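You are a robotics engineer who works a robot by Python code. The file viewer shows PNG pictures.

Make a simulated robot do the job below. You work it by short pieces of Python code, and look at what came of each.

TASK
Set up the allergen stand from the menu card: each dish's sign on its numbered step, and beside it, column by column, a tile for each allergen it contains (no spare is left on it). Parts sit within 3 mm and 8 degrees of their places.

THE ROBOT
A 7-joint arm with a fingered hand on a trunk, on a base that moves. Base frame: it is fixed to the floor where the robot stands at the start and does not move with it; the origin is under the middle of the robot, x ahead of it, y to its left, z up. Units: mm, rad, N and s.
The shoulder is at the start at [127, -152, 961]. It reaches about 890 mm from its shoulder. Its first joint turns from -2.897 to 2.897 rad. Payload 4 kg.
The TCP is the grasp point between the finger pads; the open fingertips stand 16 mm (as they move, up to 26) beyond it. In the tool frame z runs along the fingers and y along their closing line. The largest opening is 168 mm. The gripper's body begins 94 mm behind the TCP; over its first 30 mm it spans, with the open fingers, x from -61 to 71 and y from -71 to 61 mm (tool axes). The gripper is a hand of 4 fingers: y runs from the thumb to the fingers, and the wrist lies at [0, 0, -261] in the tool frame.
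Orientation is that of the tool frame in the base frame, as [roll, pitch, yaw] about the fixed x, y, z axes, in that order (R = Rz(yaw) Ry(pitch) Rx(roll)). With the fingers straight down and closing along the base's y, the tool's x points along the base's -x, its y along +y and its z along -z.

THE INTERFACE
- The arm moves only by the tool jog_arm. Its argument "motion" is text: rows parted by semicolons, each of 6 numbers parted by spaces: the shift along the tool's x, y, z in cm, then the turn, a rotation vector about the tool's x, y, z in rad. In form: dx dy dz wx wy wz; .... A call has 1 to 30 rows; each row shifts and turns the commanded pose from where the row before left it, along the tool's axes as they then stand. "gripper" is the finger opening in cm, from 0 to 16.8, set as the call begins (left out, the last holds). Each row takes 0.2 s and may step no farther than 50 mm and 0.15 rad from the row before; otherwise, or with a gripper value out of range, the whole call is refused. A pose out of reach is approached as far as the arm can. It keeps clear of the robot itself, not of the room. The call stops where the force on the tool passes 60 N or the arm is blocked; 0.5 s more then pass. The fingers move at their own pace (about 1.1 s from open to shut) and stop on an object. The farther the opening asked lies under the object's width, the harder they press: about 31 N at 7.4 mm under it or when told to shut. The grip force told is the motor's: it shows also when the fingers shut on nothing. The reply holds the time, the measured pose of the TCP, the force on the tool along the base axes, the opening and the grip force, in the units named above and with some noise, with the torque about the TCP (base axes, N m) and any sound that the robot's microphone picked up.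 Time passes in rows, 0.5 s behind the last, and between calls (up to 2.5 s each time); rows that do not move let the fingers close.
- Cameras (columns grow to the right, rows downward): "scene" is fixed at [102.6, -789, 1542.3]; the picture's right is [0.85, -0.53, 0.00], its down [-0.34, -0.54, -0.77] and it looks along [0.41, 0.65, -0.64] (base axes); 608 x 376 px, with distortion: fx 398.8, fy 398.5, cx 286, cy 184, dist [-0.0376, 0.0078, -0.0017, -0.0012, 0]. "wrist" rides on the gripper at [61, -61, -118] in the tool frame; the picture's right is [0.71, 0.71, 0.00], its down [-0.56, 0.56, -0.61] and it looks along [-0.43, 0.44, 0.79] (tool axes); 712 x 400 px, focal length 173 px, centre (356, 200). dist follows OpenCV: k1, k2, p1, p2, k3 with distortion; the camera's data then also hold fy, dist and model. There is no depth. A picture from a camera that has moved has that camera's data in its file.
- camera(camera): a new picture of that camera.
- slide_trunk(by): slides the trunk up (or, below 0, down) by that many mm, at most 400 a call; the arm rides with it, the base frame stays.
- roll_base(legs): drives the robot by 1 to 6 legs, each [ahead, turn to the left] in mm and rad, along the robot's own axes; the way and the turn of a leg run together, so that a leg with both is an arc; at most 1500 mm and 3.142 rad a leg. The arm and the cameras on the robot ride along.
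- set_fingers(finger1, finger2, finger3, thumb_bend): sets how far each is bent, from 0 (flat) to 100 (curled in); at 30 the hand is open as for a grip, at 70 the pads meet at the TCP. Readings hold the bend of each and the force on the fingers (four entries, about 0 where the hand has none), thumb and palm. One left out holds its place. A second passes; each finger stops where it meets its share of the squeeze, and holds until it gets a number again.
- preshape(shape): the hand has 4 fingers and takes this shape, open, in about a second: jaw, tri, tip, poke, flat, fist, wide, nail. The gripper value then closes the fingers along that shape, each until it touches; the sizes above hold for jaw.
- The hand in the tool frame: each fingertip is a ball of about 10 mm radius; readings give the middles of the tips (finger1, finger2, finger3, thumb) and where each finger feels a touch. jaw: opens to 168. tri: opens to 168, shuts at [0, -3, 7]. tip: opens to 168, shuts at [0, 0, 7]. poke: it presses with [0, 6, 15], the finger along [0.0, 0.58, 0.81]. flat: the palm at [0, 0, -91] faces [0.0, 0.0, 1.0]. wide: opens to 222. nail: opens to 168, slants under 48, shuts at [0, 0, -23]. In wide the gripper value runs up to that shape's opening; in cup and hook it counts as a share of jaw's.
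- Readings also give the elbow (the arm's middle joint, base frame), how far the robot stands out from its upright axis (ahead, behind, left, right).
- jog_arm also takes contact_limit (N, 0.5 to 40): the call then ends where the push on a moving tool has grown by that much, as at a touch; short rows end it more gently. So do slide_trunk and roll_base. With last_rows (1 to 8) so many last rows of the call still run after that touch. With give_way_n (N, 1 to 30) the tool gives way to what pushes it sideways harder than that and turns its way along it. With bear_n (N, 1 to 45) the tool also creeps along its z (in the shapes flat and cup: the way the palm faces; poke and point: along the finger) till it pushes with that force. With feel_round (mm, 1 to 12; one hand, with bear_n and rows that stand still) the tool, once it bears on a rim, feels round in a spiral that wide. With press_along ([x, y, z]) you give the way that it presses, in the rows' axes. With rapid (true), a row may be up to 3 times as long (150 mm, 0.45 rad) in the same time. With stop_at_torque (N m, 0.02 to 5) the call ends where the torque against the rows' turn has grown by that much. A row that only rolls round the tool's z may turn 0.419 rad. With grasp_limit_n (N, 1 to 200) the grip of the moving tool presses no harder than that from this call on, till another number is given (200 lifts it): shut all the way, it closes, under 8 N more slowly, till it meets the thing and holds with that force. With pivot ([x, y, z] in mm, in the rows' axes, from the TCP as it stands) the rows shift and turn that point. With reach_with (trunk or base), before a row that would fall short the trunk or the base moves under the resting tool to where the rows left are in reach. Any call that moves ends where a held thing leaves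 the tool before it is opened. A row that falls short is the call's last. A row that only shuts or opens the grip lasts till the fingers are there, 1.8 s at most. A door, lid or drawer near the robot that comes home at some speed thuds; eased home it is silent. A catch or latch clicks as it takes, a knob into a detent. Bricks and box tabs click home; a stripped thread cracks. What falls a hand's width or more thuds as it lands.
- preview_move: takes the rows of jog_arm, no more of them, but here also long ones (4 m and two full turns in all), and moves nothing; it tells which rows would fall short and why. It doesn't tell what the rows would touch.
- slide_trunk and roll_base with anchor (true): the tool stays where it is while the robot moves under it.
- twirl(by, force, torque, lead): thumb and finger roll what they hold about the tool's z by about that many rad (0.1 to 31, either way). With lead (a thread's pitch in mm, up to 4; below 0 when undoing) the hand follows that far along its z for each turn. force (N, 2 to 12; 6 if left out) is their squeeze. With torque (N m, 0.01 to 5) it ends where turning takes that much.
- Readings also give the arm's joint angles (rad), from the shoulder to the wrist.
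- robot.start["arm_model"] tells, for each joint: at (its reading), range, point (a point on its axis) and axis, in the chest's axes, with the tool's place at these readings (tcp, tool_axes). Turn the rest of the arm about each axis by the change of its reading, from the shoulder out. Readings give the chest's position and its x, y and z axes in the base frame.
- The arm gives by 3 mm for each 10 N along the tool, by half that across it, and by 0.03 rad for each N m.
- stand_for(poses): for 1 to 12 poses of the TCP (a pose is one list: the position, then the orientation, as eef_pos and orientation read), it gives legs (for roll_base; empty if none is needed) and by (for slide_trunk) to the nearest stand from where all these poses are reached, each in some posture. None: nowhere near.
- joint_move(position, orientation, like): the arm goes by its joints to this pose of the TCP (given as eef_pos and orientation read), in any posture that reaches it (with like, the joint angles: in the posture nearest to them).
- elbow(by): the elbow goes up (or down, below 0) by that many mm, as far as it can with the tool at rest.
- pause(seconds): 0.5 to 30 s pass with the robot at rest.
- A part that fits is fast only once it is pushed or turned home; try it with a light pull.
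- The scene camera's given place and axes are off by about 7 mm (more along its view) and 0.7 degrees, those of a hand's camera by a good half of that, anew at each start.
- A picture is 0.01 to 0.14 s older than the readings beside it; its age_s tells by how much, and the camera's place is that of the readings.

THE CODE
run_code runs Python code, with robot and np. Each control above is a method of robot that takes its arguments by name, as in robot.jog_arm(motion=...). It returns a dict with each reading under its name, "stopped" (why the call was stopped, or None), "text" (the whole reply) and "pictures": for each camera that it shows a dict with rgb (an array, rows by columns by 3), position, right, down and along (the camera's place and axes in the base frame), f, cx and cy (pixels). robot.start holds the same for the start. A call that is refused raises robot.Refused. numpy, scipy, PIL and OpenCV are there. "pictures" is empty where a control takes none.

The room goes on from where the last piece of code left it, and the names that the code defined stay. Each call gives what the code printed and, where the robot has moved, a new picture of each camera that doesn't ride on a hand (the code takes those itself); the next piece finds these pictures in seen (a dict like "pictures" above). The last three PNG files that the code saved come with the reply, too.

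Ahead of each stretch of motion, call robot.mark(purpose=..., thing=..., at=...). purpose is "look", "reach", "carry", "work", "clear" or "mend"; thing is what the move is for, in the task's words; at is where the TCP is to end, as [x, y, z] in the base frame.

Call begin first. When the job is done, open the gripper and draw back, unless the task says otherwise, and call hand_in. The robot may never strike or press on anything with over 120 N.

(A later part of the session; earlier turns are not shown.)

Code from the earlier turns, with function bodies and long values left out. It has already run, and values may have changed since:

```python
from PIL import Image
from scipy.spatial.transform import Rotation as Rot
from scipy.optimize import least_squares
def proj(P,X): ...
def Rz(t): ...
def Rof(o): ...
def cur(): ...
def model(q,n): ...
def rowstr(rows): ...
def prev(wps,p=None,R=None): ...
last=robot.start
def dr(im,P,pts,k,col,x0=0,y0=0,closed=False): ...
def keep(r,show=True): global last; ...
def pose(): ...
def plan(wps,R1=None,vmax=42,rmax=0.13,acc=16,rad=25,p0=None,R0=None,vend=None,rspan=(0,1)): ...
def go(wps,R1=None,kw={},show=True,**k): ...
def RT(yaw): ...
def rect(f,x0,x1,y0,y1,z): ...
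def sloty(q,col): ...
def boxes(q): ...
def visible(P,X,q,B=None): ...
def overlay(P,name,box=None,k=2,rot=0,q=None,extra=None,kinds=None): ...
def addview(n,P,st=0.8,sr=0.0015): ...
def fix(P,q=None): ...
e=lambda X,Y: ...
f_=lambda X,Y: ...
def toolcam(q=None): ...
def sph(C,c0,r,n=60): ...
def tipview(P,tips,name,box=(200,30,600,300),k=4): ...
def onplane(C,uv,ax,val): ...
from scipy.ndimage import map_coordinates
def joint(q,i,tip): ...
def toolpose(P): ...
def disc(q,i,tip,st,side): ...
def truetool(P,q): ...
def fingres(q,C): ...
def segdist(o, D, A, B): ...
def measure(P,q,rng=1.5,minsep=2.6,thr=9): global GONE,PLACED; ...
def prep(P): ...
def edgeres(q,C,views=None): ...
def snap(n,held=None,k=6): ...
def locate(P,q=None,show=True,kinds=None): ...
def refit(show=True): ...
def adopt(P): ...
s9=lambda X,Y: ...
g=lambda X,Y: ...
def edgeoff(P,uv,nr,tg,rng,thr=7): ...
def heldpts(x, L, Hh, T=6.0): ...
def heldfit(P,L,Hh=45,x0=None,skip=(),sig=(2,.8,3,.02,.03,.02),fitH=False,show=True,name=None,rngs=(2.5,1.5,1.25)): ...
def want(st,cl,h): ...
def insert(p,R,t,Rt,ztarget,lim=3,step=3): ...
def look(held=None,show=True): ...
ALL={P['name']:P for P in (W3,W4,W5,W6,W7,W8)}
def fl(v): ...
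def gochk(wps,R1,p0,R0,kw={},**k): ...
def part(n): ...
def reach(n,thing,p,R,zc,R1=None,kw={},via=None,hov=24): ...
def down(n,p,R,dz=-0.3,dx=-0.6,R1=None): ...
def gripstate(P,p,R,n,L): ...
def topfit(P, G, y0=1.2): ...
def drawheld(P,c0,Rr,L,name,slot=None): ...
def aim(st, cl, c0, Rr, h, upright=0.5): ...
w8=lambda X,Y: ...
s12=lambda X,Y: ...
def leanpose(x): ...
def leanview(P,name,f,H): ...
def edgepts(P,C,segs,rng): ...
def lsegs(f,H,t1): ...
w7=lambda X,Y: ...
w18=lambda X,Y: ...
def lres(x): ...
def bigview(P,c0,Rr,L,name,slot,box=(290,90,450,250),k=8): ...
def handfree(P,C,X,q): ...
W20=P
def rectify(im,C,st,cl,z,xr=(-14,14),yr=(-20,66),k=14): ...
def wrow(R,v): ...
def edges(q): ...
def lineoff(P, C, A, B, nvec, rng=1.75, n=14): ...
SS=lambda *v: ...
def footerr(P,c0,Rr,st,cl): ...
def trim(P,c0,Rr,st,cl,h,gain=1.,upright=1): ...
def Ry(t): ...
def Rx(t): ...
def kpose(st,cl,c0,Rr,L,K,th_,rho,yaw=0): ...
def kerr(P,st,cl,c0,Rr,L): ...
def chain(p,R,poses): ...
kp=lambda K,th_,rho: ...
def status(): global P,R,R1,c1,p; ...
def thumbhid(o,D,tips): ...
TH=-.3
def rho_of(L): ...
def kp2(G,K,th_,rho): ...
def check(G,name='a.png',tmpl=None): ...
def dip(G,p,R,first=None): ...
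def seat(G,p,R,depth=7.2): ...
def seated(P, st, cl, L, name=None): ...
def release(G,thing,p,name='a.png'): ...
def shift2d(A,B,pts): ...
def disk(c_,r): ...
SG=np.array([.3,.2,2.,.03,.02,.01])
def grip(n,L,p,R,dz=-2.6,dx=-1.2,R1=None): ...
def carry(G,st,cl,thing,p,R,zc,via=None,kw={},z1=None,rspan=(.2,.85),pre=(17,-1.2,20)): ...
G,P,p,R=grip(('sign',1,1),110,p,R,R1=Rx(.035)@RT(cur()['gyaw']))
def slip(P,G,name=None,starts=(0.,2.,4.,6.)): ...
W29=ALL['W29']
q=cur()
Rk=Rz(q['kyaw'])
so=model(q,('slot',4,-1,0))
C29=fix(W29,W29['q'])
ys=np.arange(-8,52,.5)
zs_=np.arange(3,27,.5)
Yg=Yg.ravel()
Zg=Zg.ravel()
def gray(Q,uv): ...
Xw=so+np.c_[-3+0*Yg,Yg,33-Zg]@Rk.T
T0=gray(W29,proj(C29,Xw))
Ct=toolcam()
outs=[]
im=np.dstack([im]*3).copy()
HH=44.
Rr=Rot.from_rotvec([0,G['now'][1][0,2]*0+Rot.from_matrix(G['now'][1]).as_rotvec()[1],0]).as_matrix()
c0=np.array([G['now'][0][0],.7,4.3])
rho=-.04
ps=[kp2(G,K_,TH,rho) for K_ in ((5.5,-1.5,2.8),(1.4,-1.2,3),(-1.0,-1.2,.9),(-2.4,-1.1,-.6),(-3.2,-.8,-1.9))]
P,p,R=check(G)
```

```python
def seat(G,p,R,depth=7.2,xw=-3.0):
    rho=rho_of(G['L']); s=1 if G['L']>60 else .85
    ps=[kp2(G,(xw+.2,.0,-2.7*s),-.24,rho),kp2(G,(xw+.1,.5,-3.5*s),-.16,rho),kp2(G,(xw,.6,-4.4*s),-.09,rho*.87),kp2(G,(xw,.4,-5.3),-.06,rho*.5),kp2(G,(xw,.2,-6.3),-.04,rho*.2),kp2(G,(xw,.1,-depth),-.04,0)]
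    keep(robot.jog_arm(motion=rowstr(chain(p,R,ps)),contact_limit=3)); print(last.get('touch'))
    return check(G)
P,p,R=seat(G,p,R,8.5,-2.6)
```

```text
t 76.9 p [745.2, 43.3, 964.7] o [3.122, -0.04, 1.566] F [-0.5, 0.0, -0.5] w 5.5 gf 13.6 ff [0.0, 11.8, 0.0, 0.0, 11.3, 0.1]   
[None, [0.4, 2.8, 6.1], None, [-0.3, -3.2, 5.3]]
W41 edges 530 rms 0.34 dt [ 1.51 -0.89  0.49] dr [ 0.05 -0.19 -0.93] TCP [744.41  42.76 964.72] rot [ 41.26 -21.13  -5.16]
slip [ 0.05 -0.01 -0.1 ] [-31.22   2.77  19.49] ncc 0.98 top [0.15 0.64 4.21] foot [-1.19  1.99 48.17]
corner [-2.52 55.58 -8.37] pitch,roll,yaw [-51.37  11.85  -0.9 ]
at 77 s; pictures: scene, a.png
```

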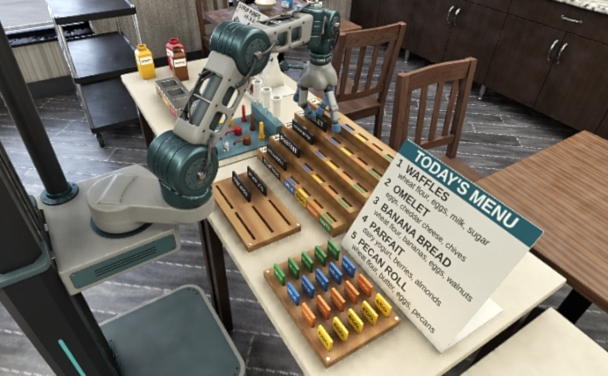

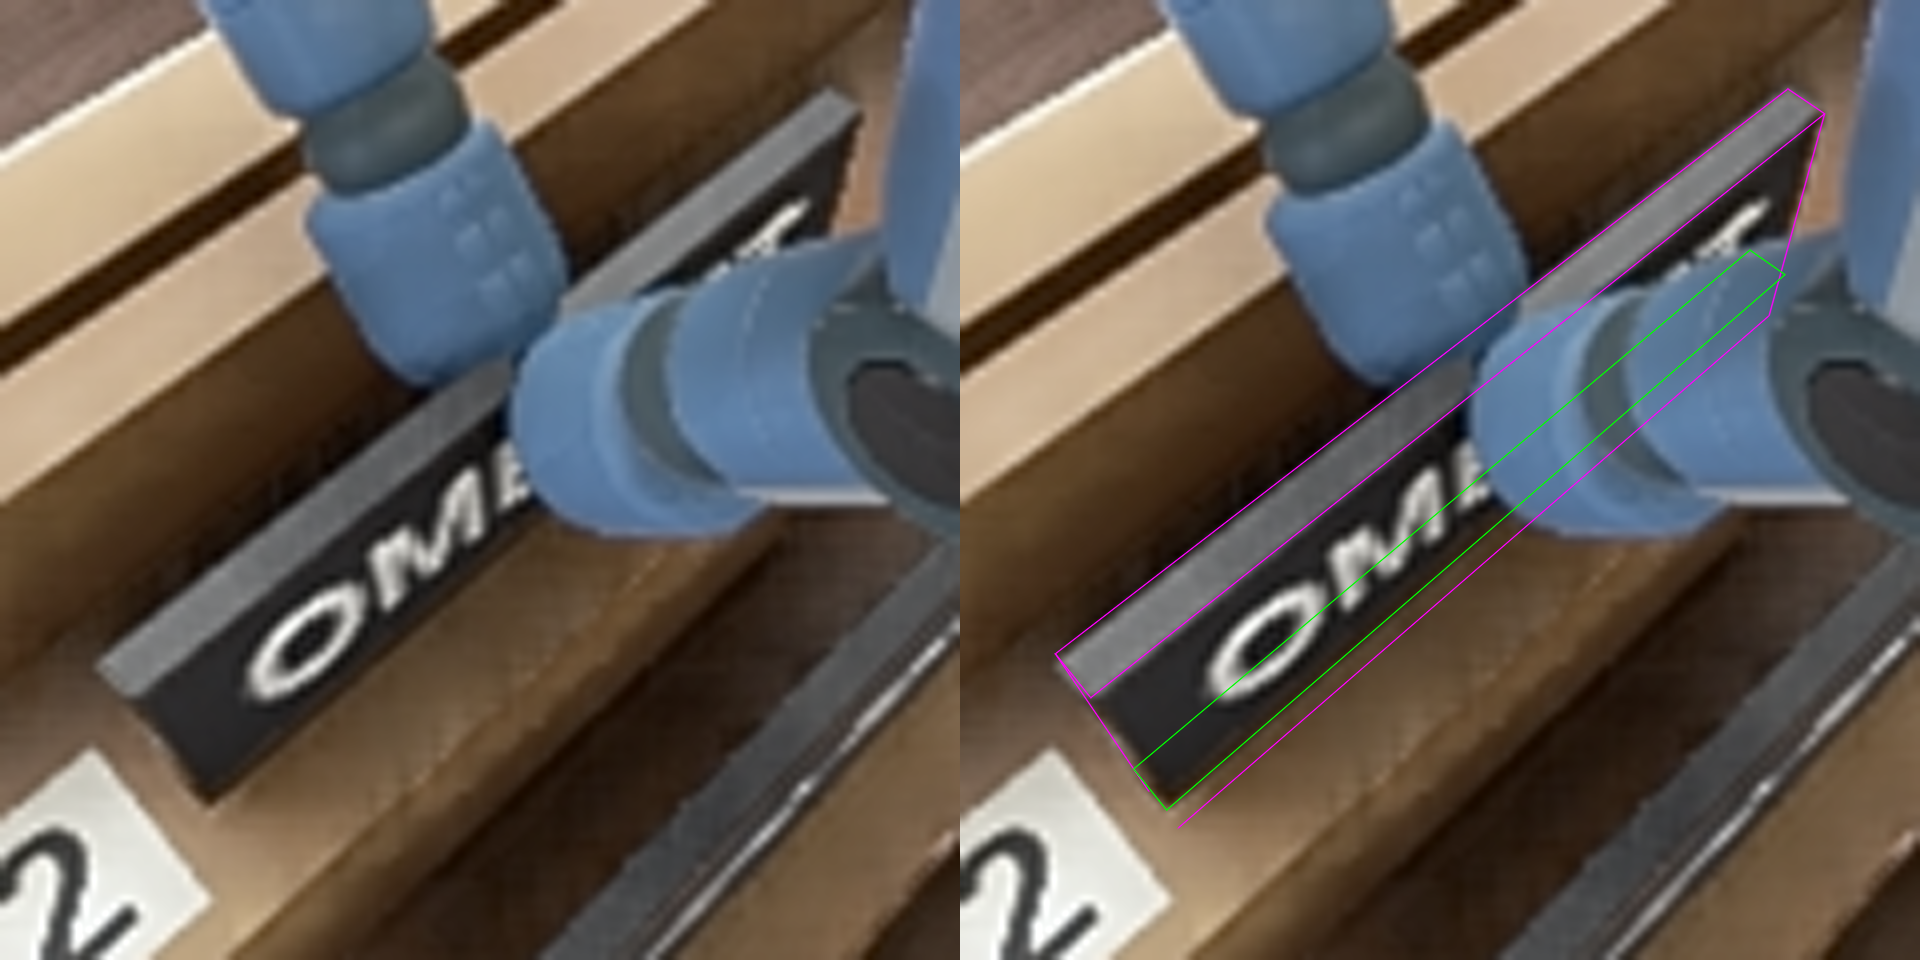

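```python
P,p,R=release(G,'OMELET sign',p)
P,p,R=reach(('sign',0,2),'WAFFLES sign',p,R,996,via=[[690,35,985]])
print(part(('sign',0,2))[0]-p)
G,P,p,R=grip(('sign',0,2),110,p,R,dz=-3.2,dx=-.9)
```

```text
t 78.0 p [745.3, 43.2, 964.6] o [3.122, -0.042, 1.565] F [0.5, -0.4, -0.7] w 9.9 gf 0.1 ff [0.0, 0.0, 0.0, 0.0, 0.0, 0.0]   
seat offsets [[-1.4, -1.3], [-1.8, -1.5], [-1.8, -1.6]]
t 80.6 p [516.4, -6.4, 875.5] o [3.141, 0.002, 1.532] F [-0.1, 0.2, -0.8] w 11.4 gf 0.1 ff [0.0, 0.1, 0.1, 0.0, 0.1, 0.1]   
W43 edges 213 rms 0.37 dt [ 0.06 -0.82  0.42] dr [ 2.2  -0.42  0.8 ] TCP [515.17  -5.85 875.96] rot [ -0.73   1.06 -38.34]
[  0.04   0.39 -22.88]
t 81.9 p [516.0, -5.6, 849.8] o [3.141, 0.002, 1.532] F [-0.2, 0.2, -0.7] w 11.4 gf 0.0 ff [0.1, 0.0, 0.1, 0.0, 0.0, 0.0]   
[[124.0, 0.1, -12.0], [0.4, 14.9, 5.8], [-124.0, -0.3, -11.8], [0.3, -14.8, 6.1]] None
t 82.9 p [516.0, -5.6, 849.5] o [3.141, 0.002, 1.532] F [1.2, -0.6, 0.9] w 3.8 gf 14.1 ff [0.0, 12.7, 0.1, 0.0, 12.4, 0.0]   
[9.0, 70.0, 9.0, 69.0] [[118.4, -0.2, -9.2], [0.0, 9.9, 6.1], [-119.0, 0.8, -8.9], [-0.2, -9.2, 5.4]] [None, [-0.1, 4.4, 5.7], None, [-0.3, -2.0, 6.6]]
W44 edges 204 rms 0.40 dt [ 0.08  0.73 -0.02] dr [ 0.43  0.66 -0.2 ] TCP [514.71  -4.7  850.82] rot [  0.53   2.01 -38.51]
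in slot: along -0.91 lean 1.74 mm yaw 0.002 top [-1.65  2.27 -2.23] foot [-1.67  0.35 41.73] {'tn': 33, 'tf': 38, 'tl': 3, 'tr': 3, 'vr': 6}
at 83 s; pictures: scene, a.png, b.png
```

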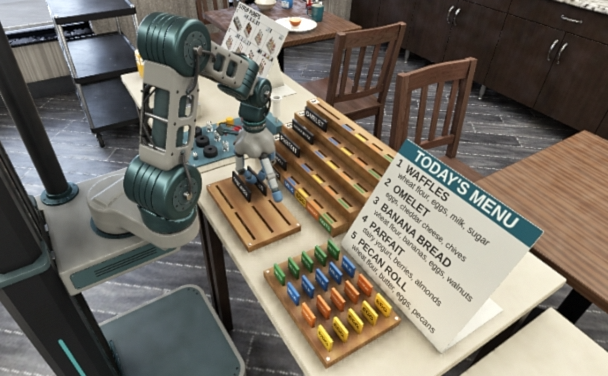

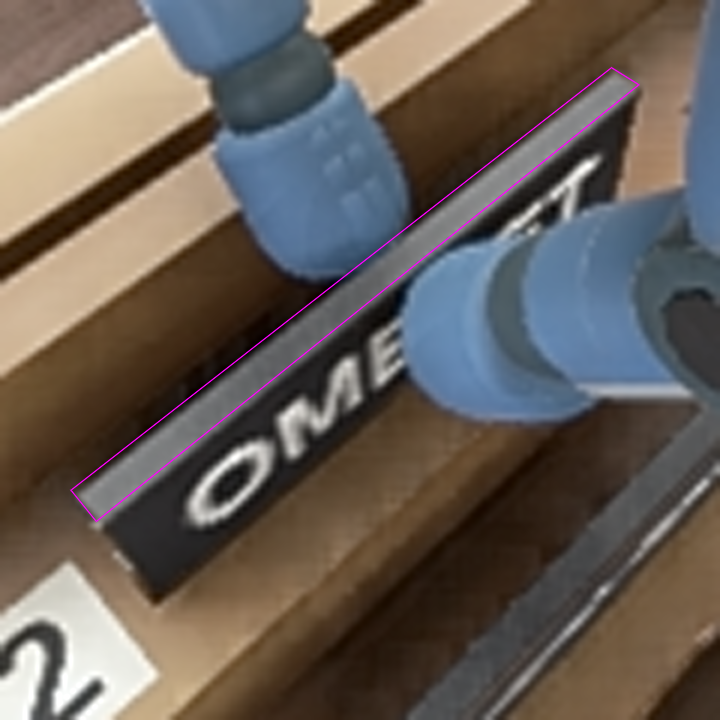

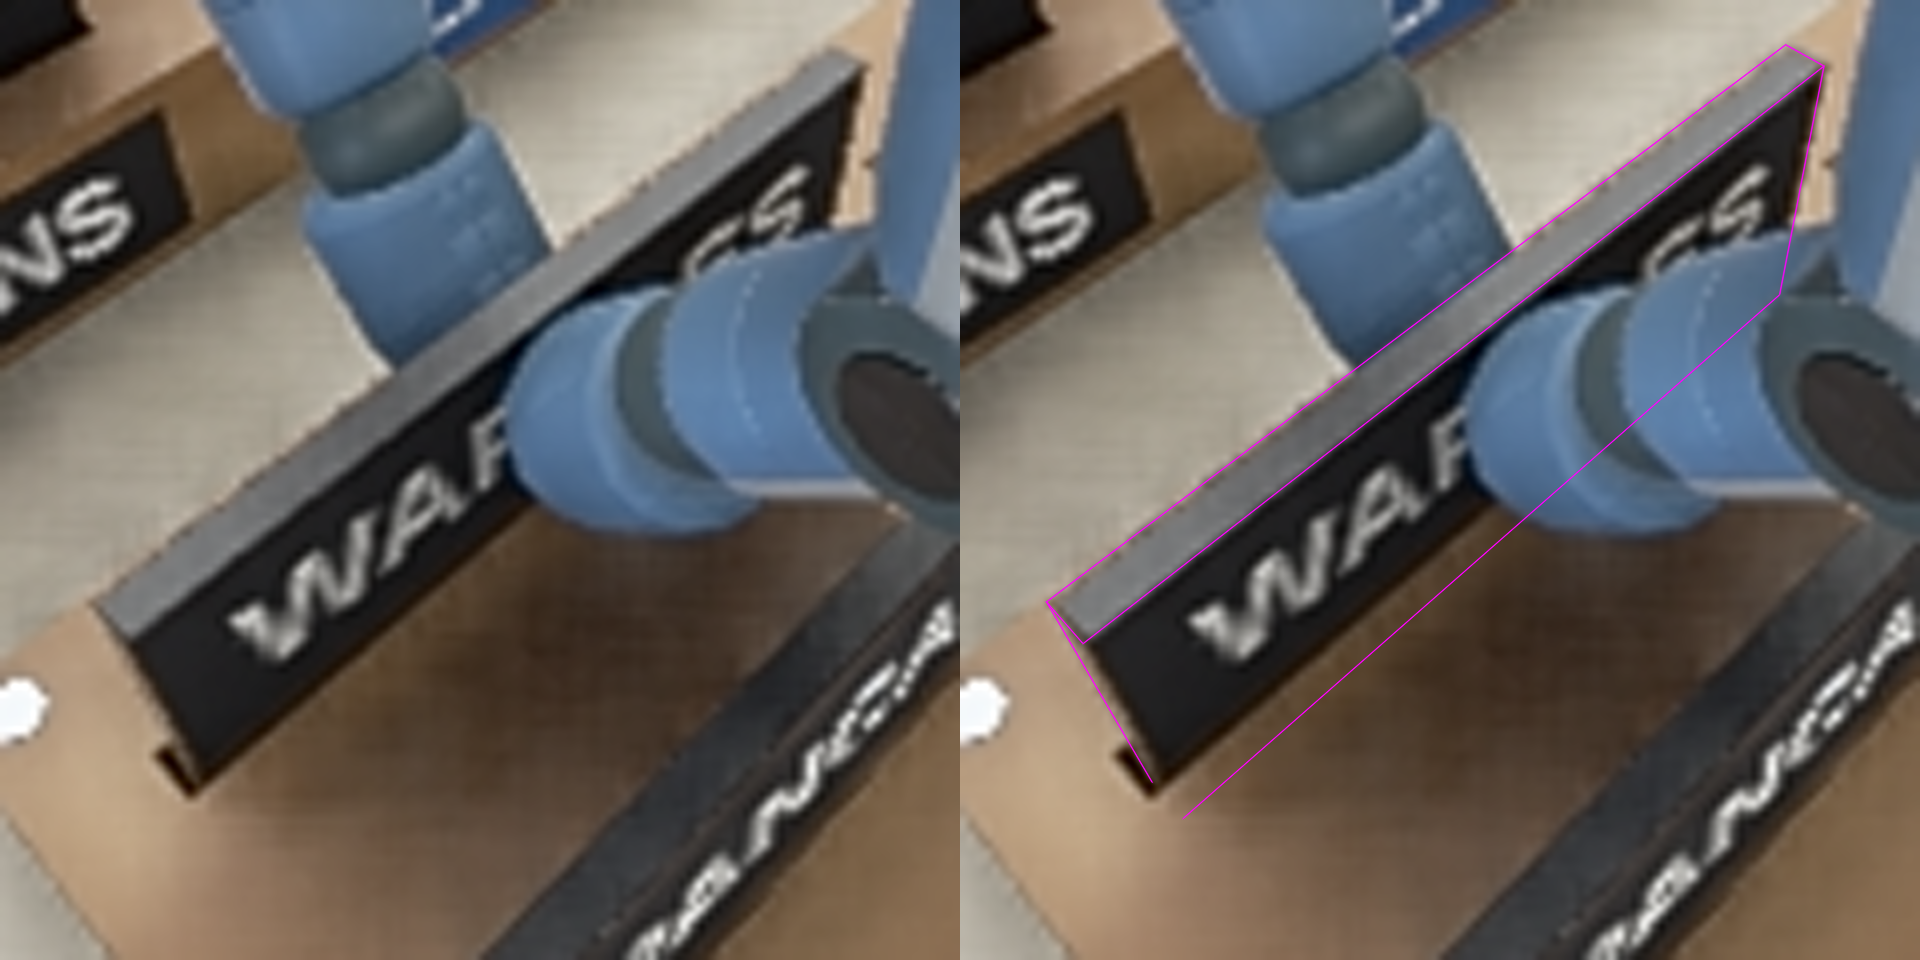

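```python
import inspect
G['st'],G['cl']=1,-1; G.pop('now',None)
robot.mark(purpose='carry',thing='WAFFLES sign',at=fl(kp2(G,(-3,0,-7),-.04,0)[0]))
ps=[(p+[0,0,z],R) for z in (3,8,15,24,32)]
keep(robot.jog_arm(motion=rowstr(chain(p,R,ps))))
print(last['bend'],last['fingertips'],last.get('touch'))
P,p,R=look(held=110,show=False); c0,Rr=slip(P,G); drawheld(P,c0,Rr,110,'a.png'); print(p)
```

```text
t 84.4 p [515.3, -4.7, 883.2] o [3.141, 0.002, 1.532] F [0.5, -0.4, -0.9] w 3.9 gf 14.1 ff [0.1, 13.0, 0.0, 0.0, 13.0, 0.0]   
[24.0, 70.0, 27.0, 69.0] [[102.0, 0.0, 2.9], [0.0, 9.9, 6.1], [-97.3, -0.6, 5.0], [-0.2, -9.2, 5.4]] [None, [-0.4, 3.2, 6.0], None, [-0.3, -2.4, 5.5]]
slip [ 0.   -0.03 -0.07] [ 9.43  0.39 -0.38] ncc 0.99 top [-1.65  2.32 -2.29] foot [-1.65 -0.02 41.65]
[514.83  -4.38 883.37]
at 84 s; pictures: scene, a.png
```

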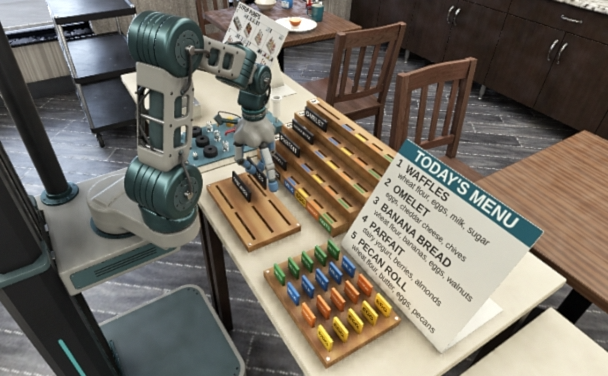

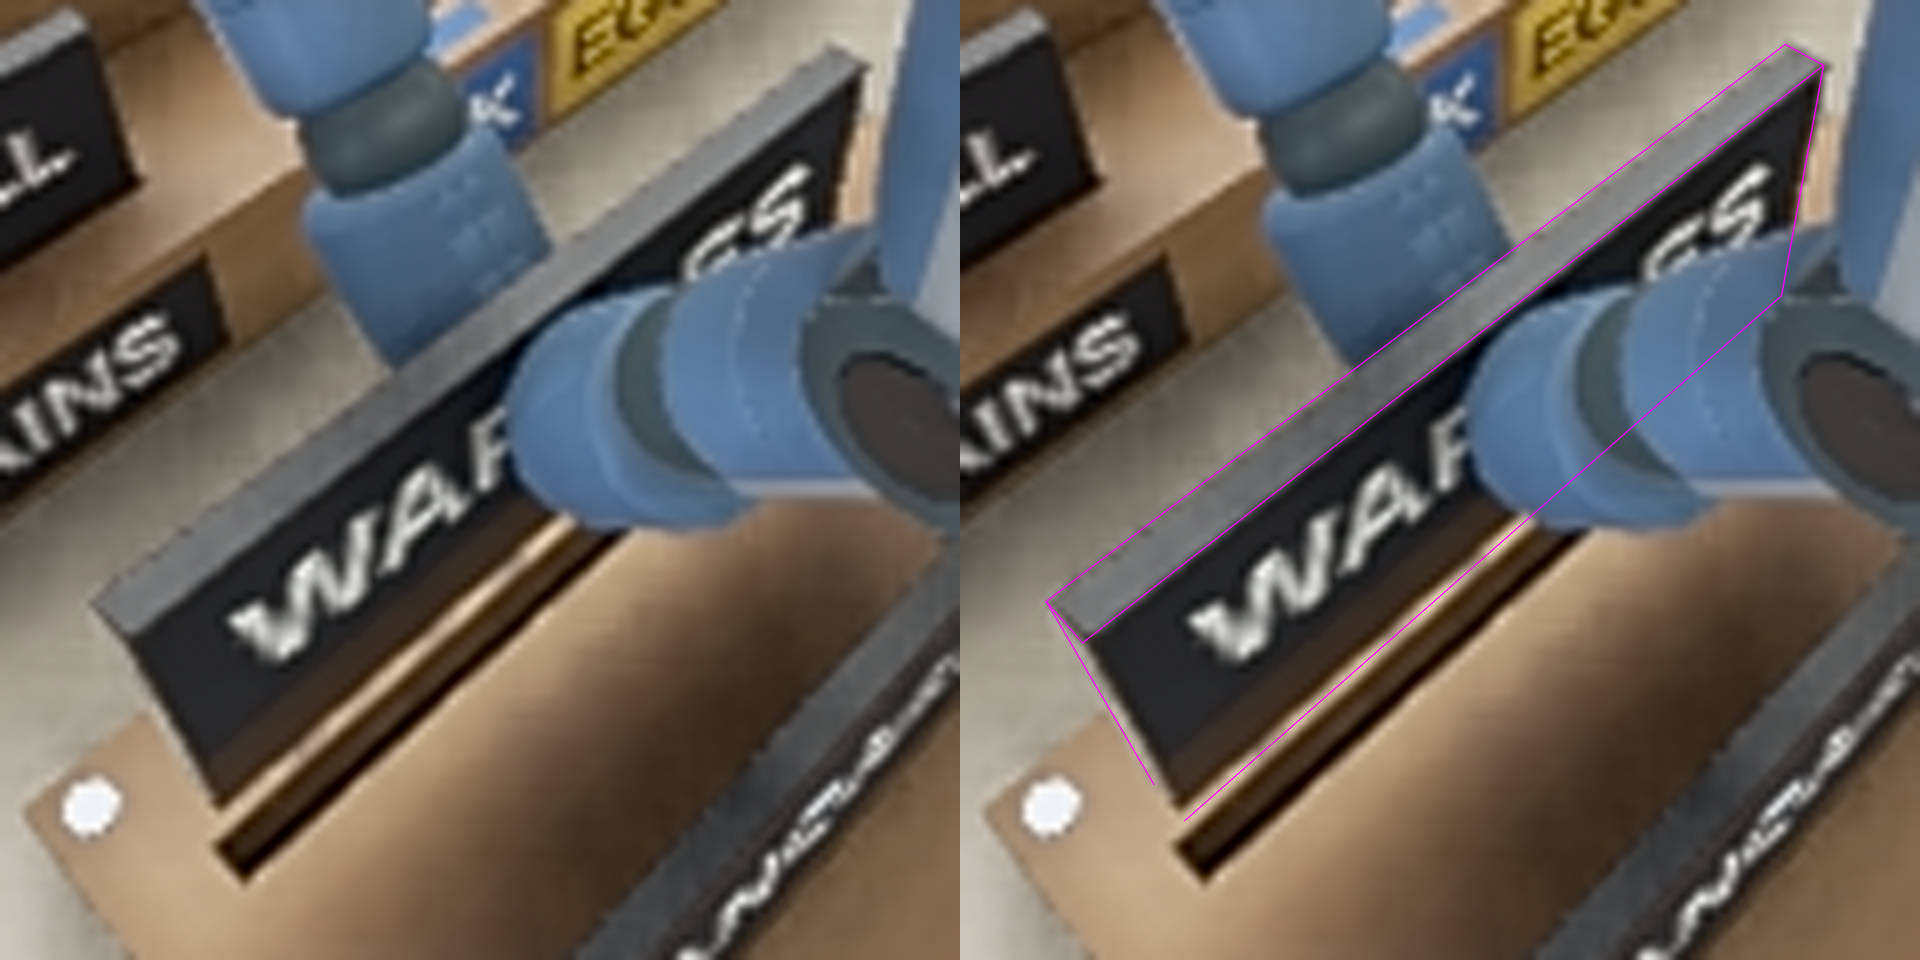

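```python
from PIL import Image, ImageDraw
Ct=toolcam()
im=P['rgb'] if 'rgb' in P else None
print(P.keys())
pts=[c0+Rr@[x,-3,z] for x in (55,-10) for z in (0,44)]
uv=proj(Ct,np.array(pts)); print(uv)
x0,y0=int(uv[:,0].min())-10,int(uv[:,1].min())-10; x1,y1=int(uv[:,0].max())+10,int(uv[:,1].max())+10
S=14
a=np.clip(255*(np.asarray(im)[y0:y1,x0:x1]/255.)**.6,0,255).astype(np.uint8)
I=Image.fromarray(a).resize(((x1-x0)*S,(y1-y0)*S),Image.BICUBIC); d=ImageDraw.Draw(I)
for z,col in ((36,'cyan'),(40,'lime'),(44,'magenta')):
    for x in np.arange(55,-15,-5):
        u=proj(Ct,(c0+Rr@[x,-3,z])[None])[0]; X=(u[0]-x0+.5)*S; Y=(u[1]-y0+.5)*S; d.ellipse([X-3,Y-3,X+3,Y+3],fill=col)
I.save('a.png')
```

```text
dict_keys(['position', 'right', 'down', 'along', 'f', 'cx', 'cy', 'age_s', 'rgb', 'eef', 'r', 'tips', 'held', 'gone', 'placed', 'name', 'read', 'spl', 'q', 'M', 'p', 'R'])
[[409.12 159.07]
 [396.35 136.84]
 [347.37 207.2 ]
 [347.64 179.7 ]]
at 84 s; pictures: a.png
```

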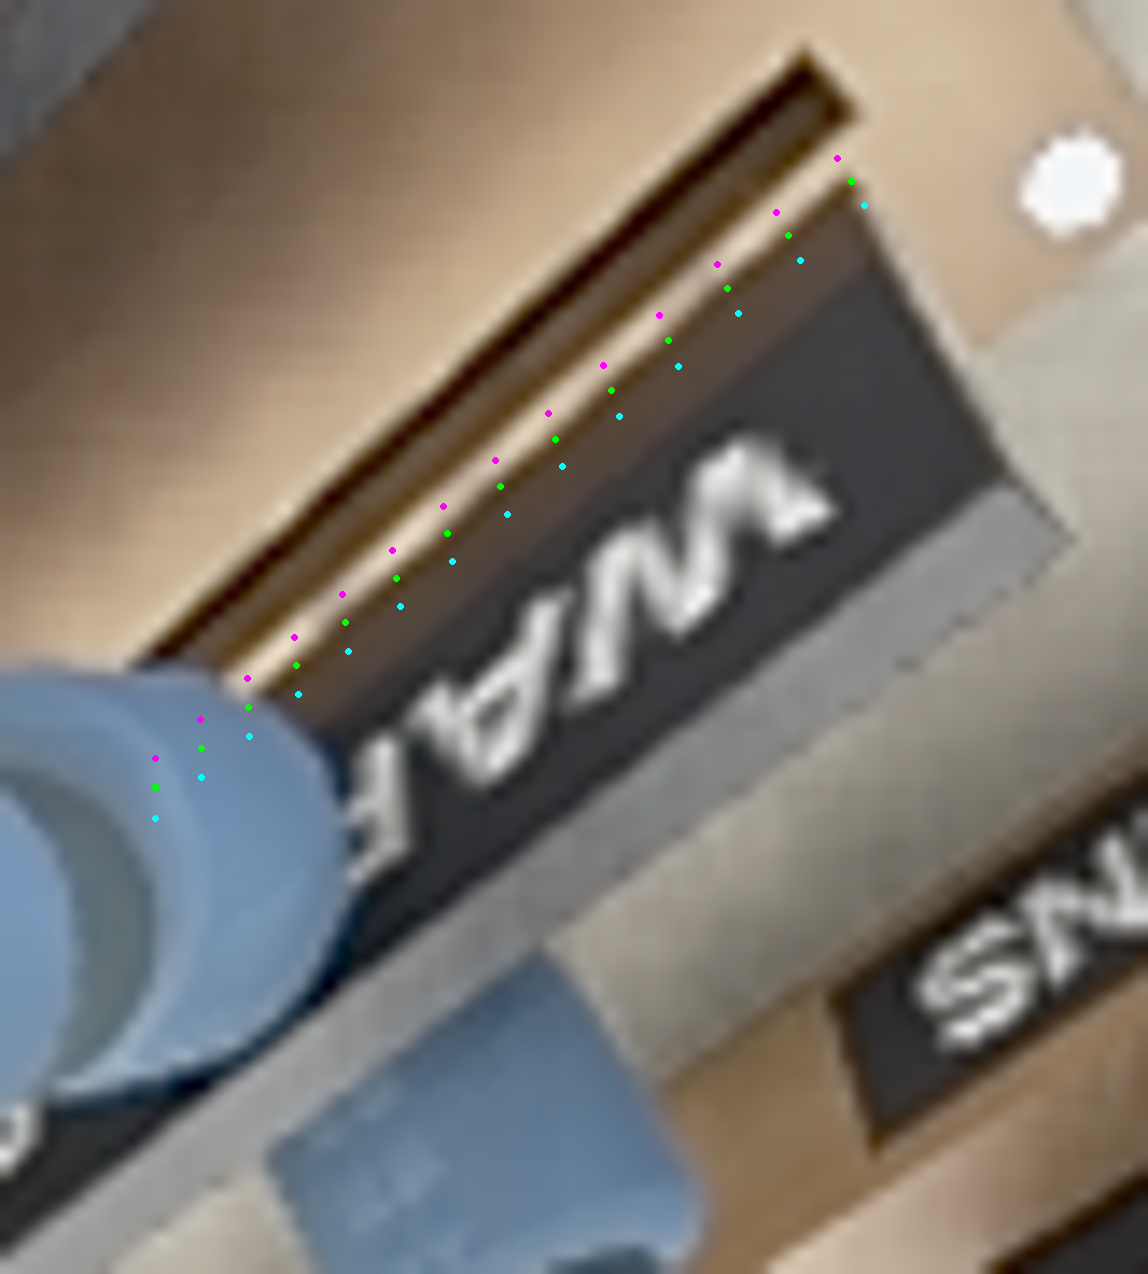

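```python
G['c'],G['Rr']=c0,Rr; G['P']=P
rho=rho_of(110); print(kp2(G,(17,-1.2,20),TH,rho)[0],kp2(G,(5,-1.2,7.5),TH,rho)[0])
P,p,R=carry(G,1,-1,'WAFFLES sign',p,R,1022,via=[[610,15,980],[705,35,1022]],z1=905,rspan=(.15,.8))
```

```text
[ 797.48   43.8  1017.57] [ 785.48   44.1  1005.07]
t 87.3 p [783.2, 43.1, 1005.7] o [2.785, 0.04, 1.547] F [-0.5, -0.2, -0.2] w 3.9 gf 14.7 ff [0.1, 13.0, 0.1, 0.1, 13.2, 0.0]   
[27.0, 70.0, 27.0, 69.0] [None, [-0.4, 3.1, 6.2], None, [-0.3, -3.5, 5.8]]
W46 edges 423 rms 0.29 dt [ 0.08 -0.74  0.58] dr [ 1.99 -0.16 -0.38] TCP [ 783.54   43.65 1005.34] rot [ -46.1  -356.77  -18.21]
slip [-0.04 -0.05  0.13] [-4.73  1.93 -0.64] ncc 0.99 top [-1.7   2.23 -2.17] foot [-1.62  0.1  41.78]
corner [ 3.4  53.23  7.71] pitch,roll,yaw [-308.98  -40.36   -0.11]
at 87 s; pictures: scene, a.png
```

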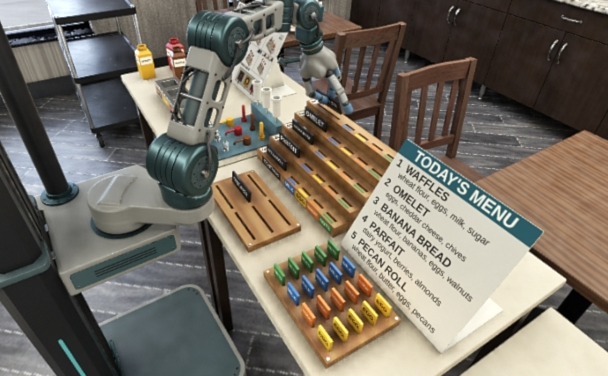

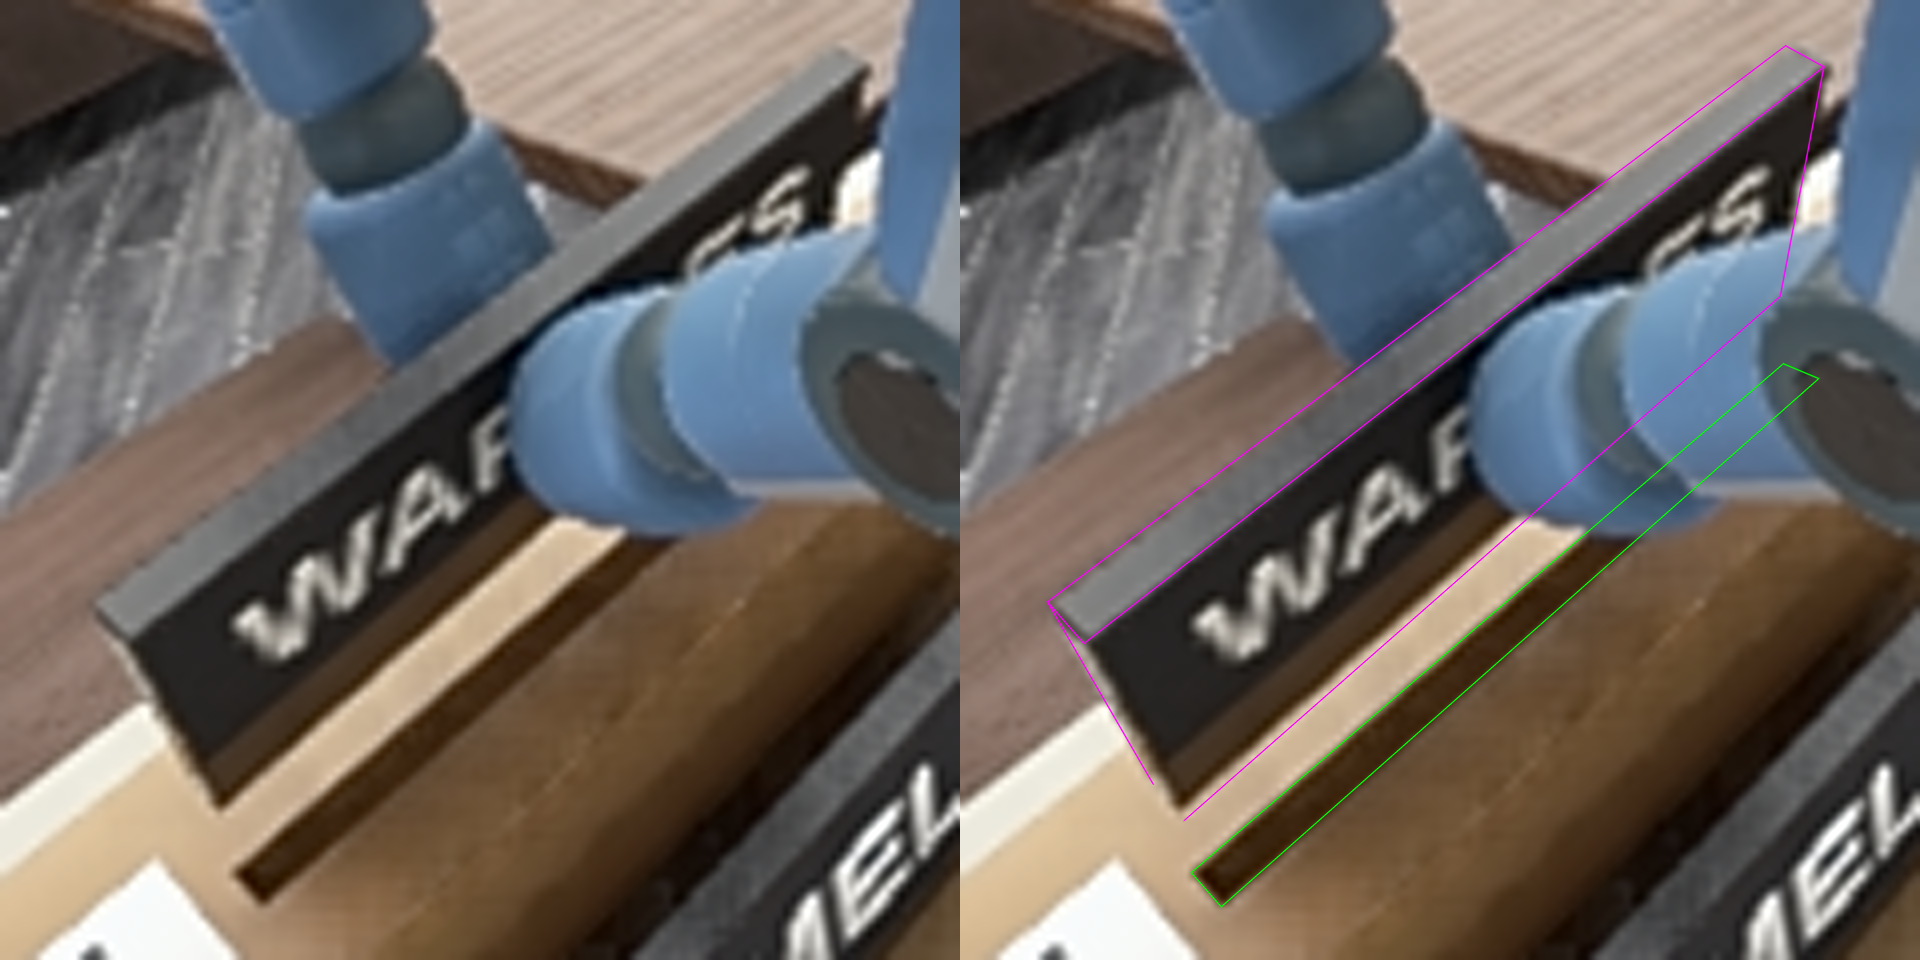

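```python
P,p,R=dip(G,p,R)
```

```text
t 88.5 p [780.0, 45.5, 996.1] o [2.785, 0.04, 1.547] F [0.5, 0.7, -0.4] w 3.9 gf 14.0 ff [0.0, 13.1, 0.0, 0.0, 13.1, 0.1]   
[None, [-0.3, 3.6, 4.9], None, [0.1, -3.4, 6.3]]
W47 edges 399 rms 0.28 dt [-1.51  0.14  0.74] dr [ 1.41 -1.11  0.12] TCP [778.4   45.35 996.53] rot [ -45.44 -356.51  -18.38]
slip [-0.05 -0.06  0.13] [-6.14  1.35 -0.29] ncc 0.99 top [-1.7   2.21 -2.17] foot [-1.65  0.15 41.78]
corner [-1.71 54.81 -1.09] pitch,roll,yaw [-310.15  -40.11   -0.69]
at 89 s; pictures: scene, a.png
```

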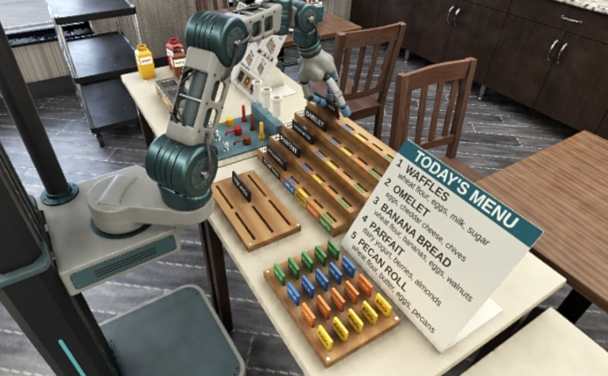

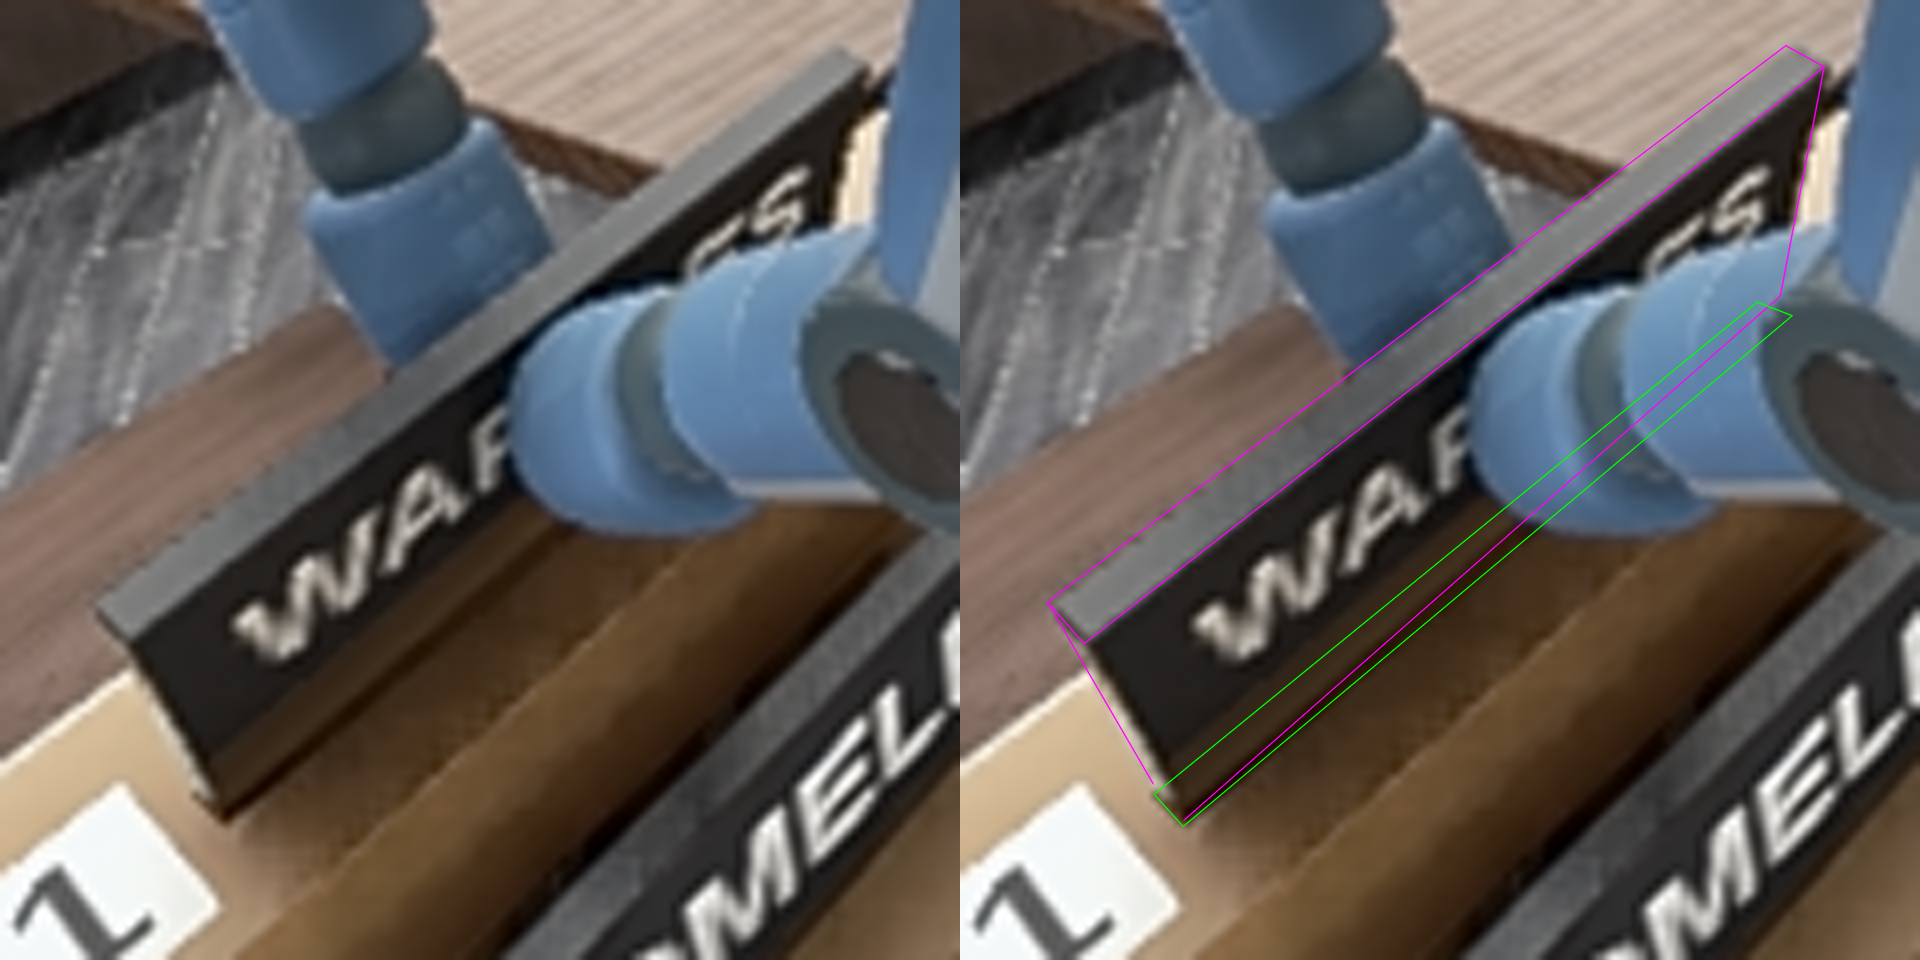

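```python
P,p,R=seat(G,p,R)
```

```text
t 90.1 p [789.0, 42.6, 989.0] o [3.062, 0.004, 1.541] F [0.3, 0.0, 1.0] w 4.0 gf 14.0 ff [0.1, 13.4, 0.1, 0.1, 13.2, 0.1]   
[None, [0.1, 2.0, 6.0], None, [-1.0, -3.3, 5.9]]
W48 edges 505 rms 0.36 dt [ 0.05 -0.68 -0.46] dr [ 1.22 -1.19  0.77] TCP [787.45  43.   989.07] rot [ -5.84 -80.24 -28.73]
slip [-0.12 -0.12  0.47] [-53.56  -3.96  -0.91] ncc 0.97 top [-1.73  1.76 -1.88] foot [-1.91  1.78 42.12]
corner [-2.16 53.91 -8.99] pitch,roll,yaw [-80.78  -8.81  -3.84]
at 90 s; pictures: scene, a.png
```

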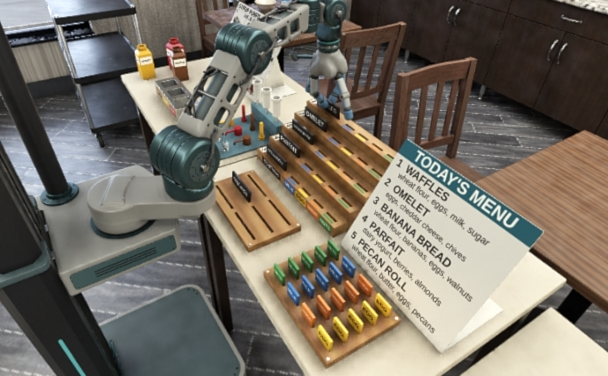

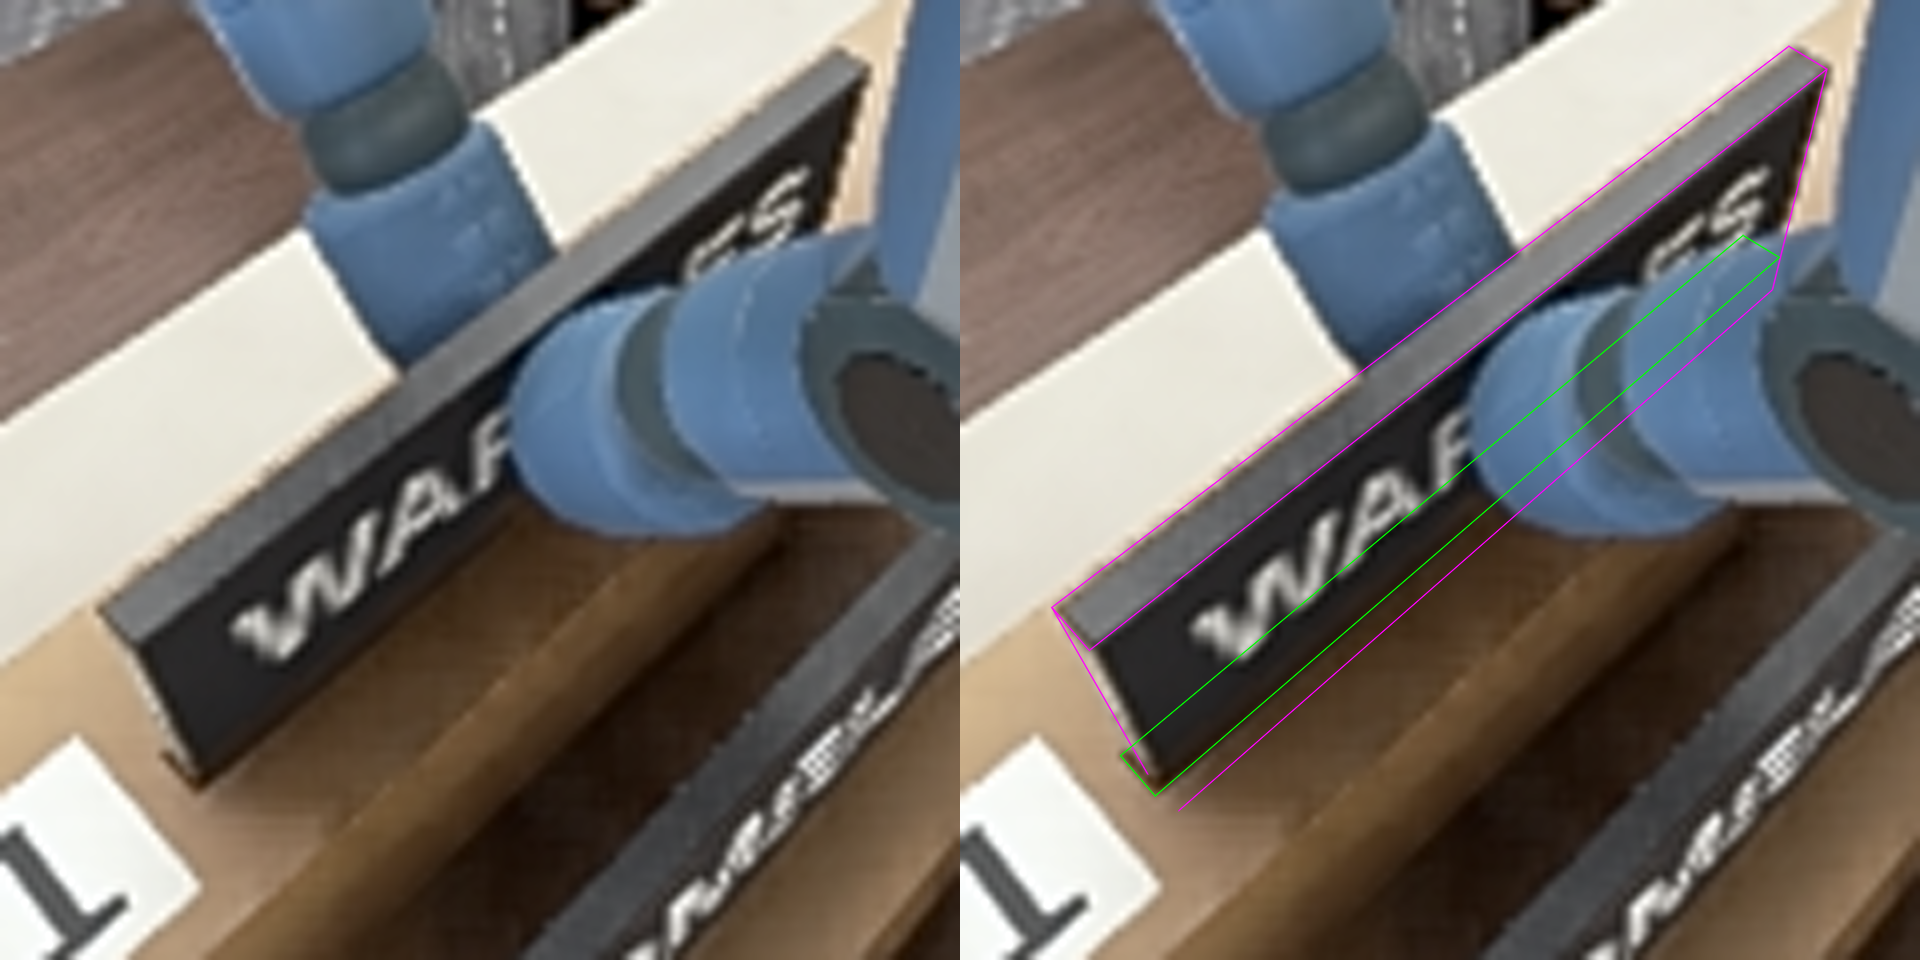

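```python
P,p,R=release(G,'WAFFLES sign',p); print(p,last['bend'],last['fingertips'],last.get('touch'))
```

```text
t 91.4 p [788.9, 43.1, 989.4] o [3.062, 0.003, 1.541] F [0.3, 0.0, -0.1] w 9.8 gf 0.1 ff [0.1, 0.0, 0.0, 0.0, 0.1, 0.0]   
seat offsets [[3.1, 2.9], [0.1, 0.1], [-1.2, 1.1]]
[787.43  43.44 989.56] [10.0, 68.0, 11.0, 67.0] [[118.2, -0.2, -8.0], [0.2, 14.1, 6.8], [-117.5, -0.2, -6.8], [0.5, -13.9, 6.3]] None
at 91 s; pictures: scene, a.png
```

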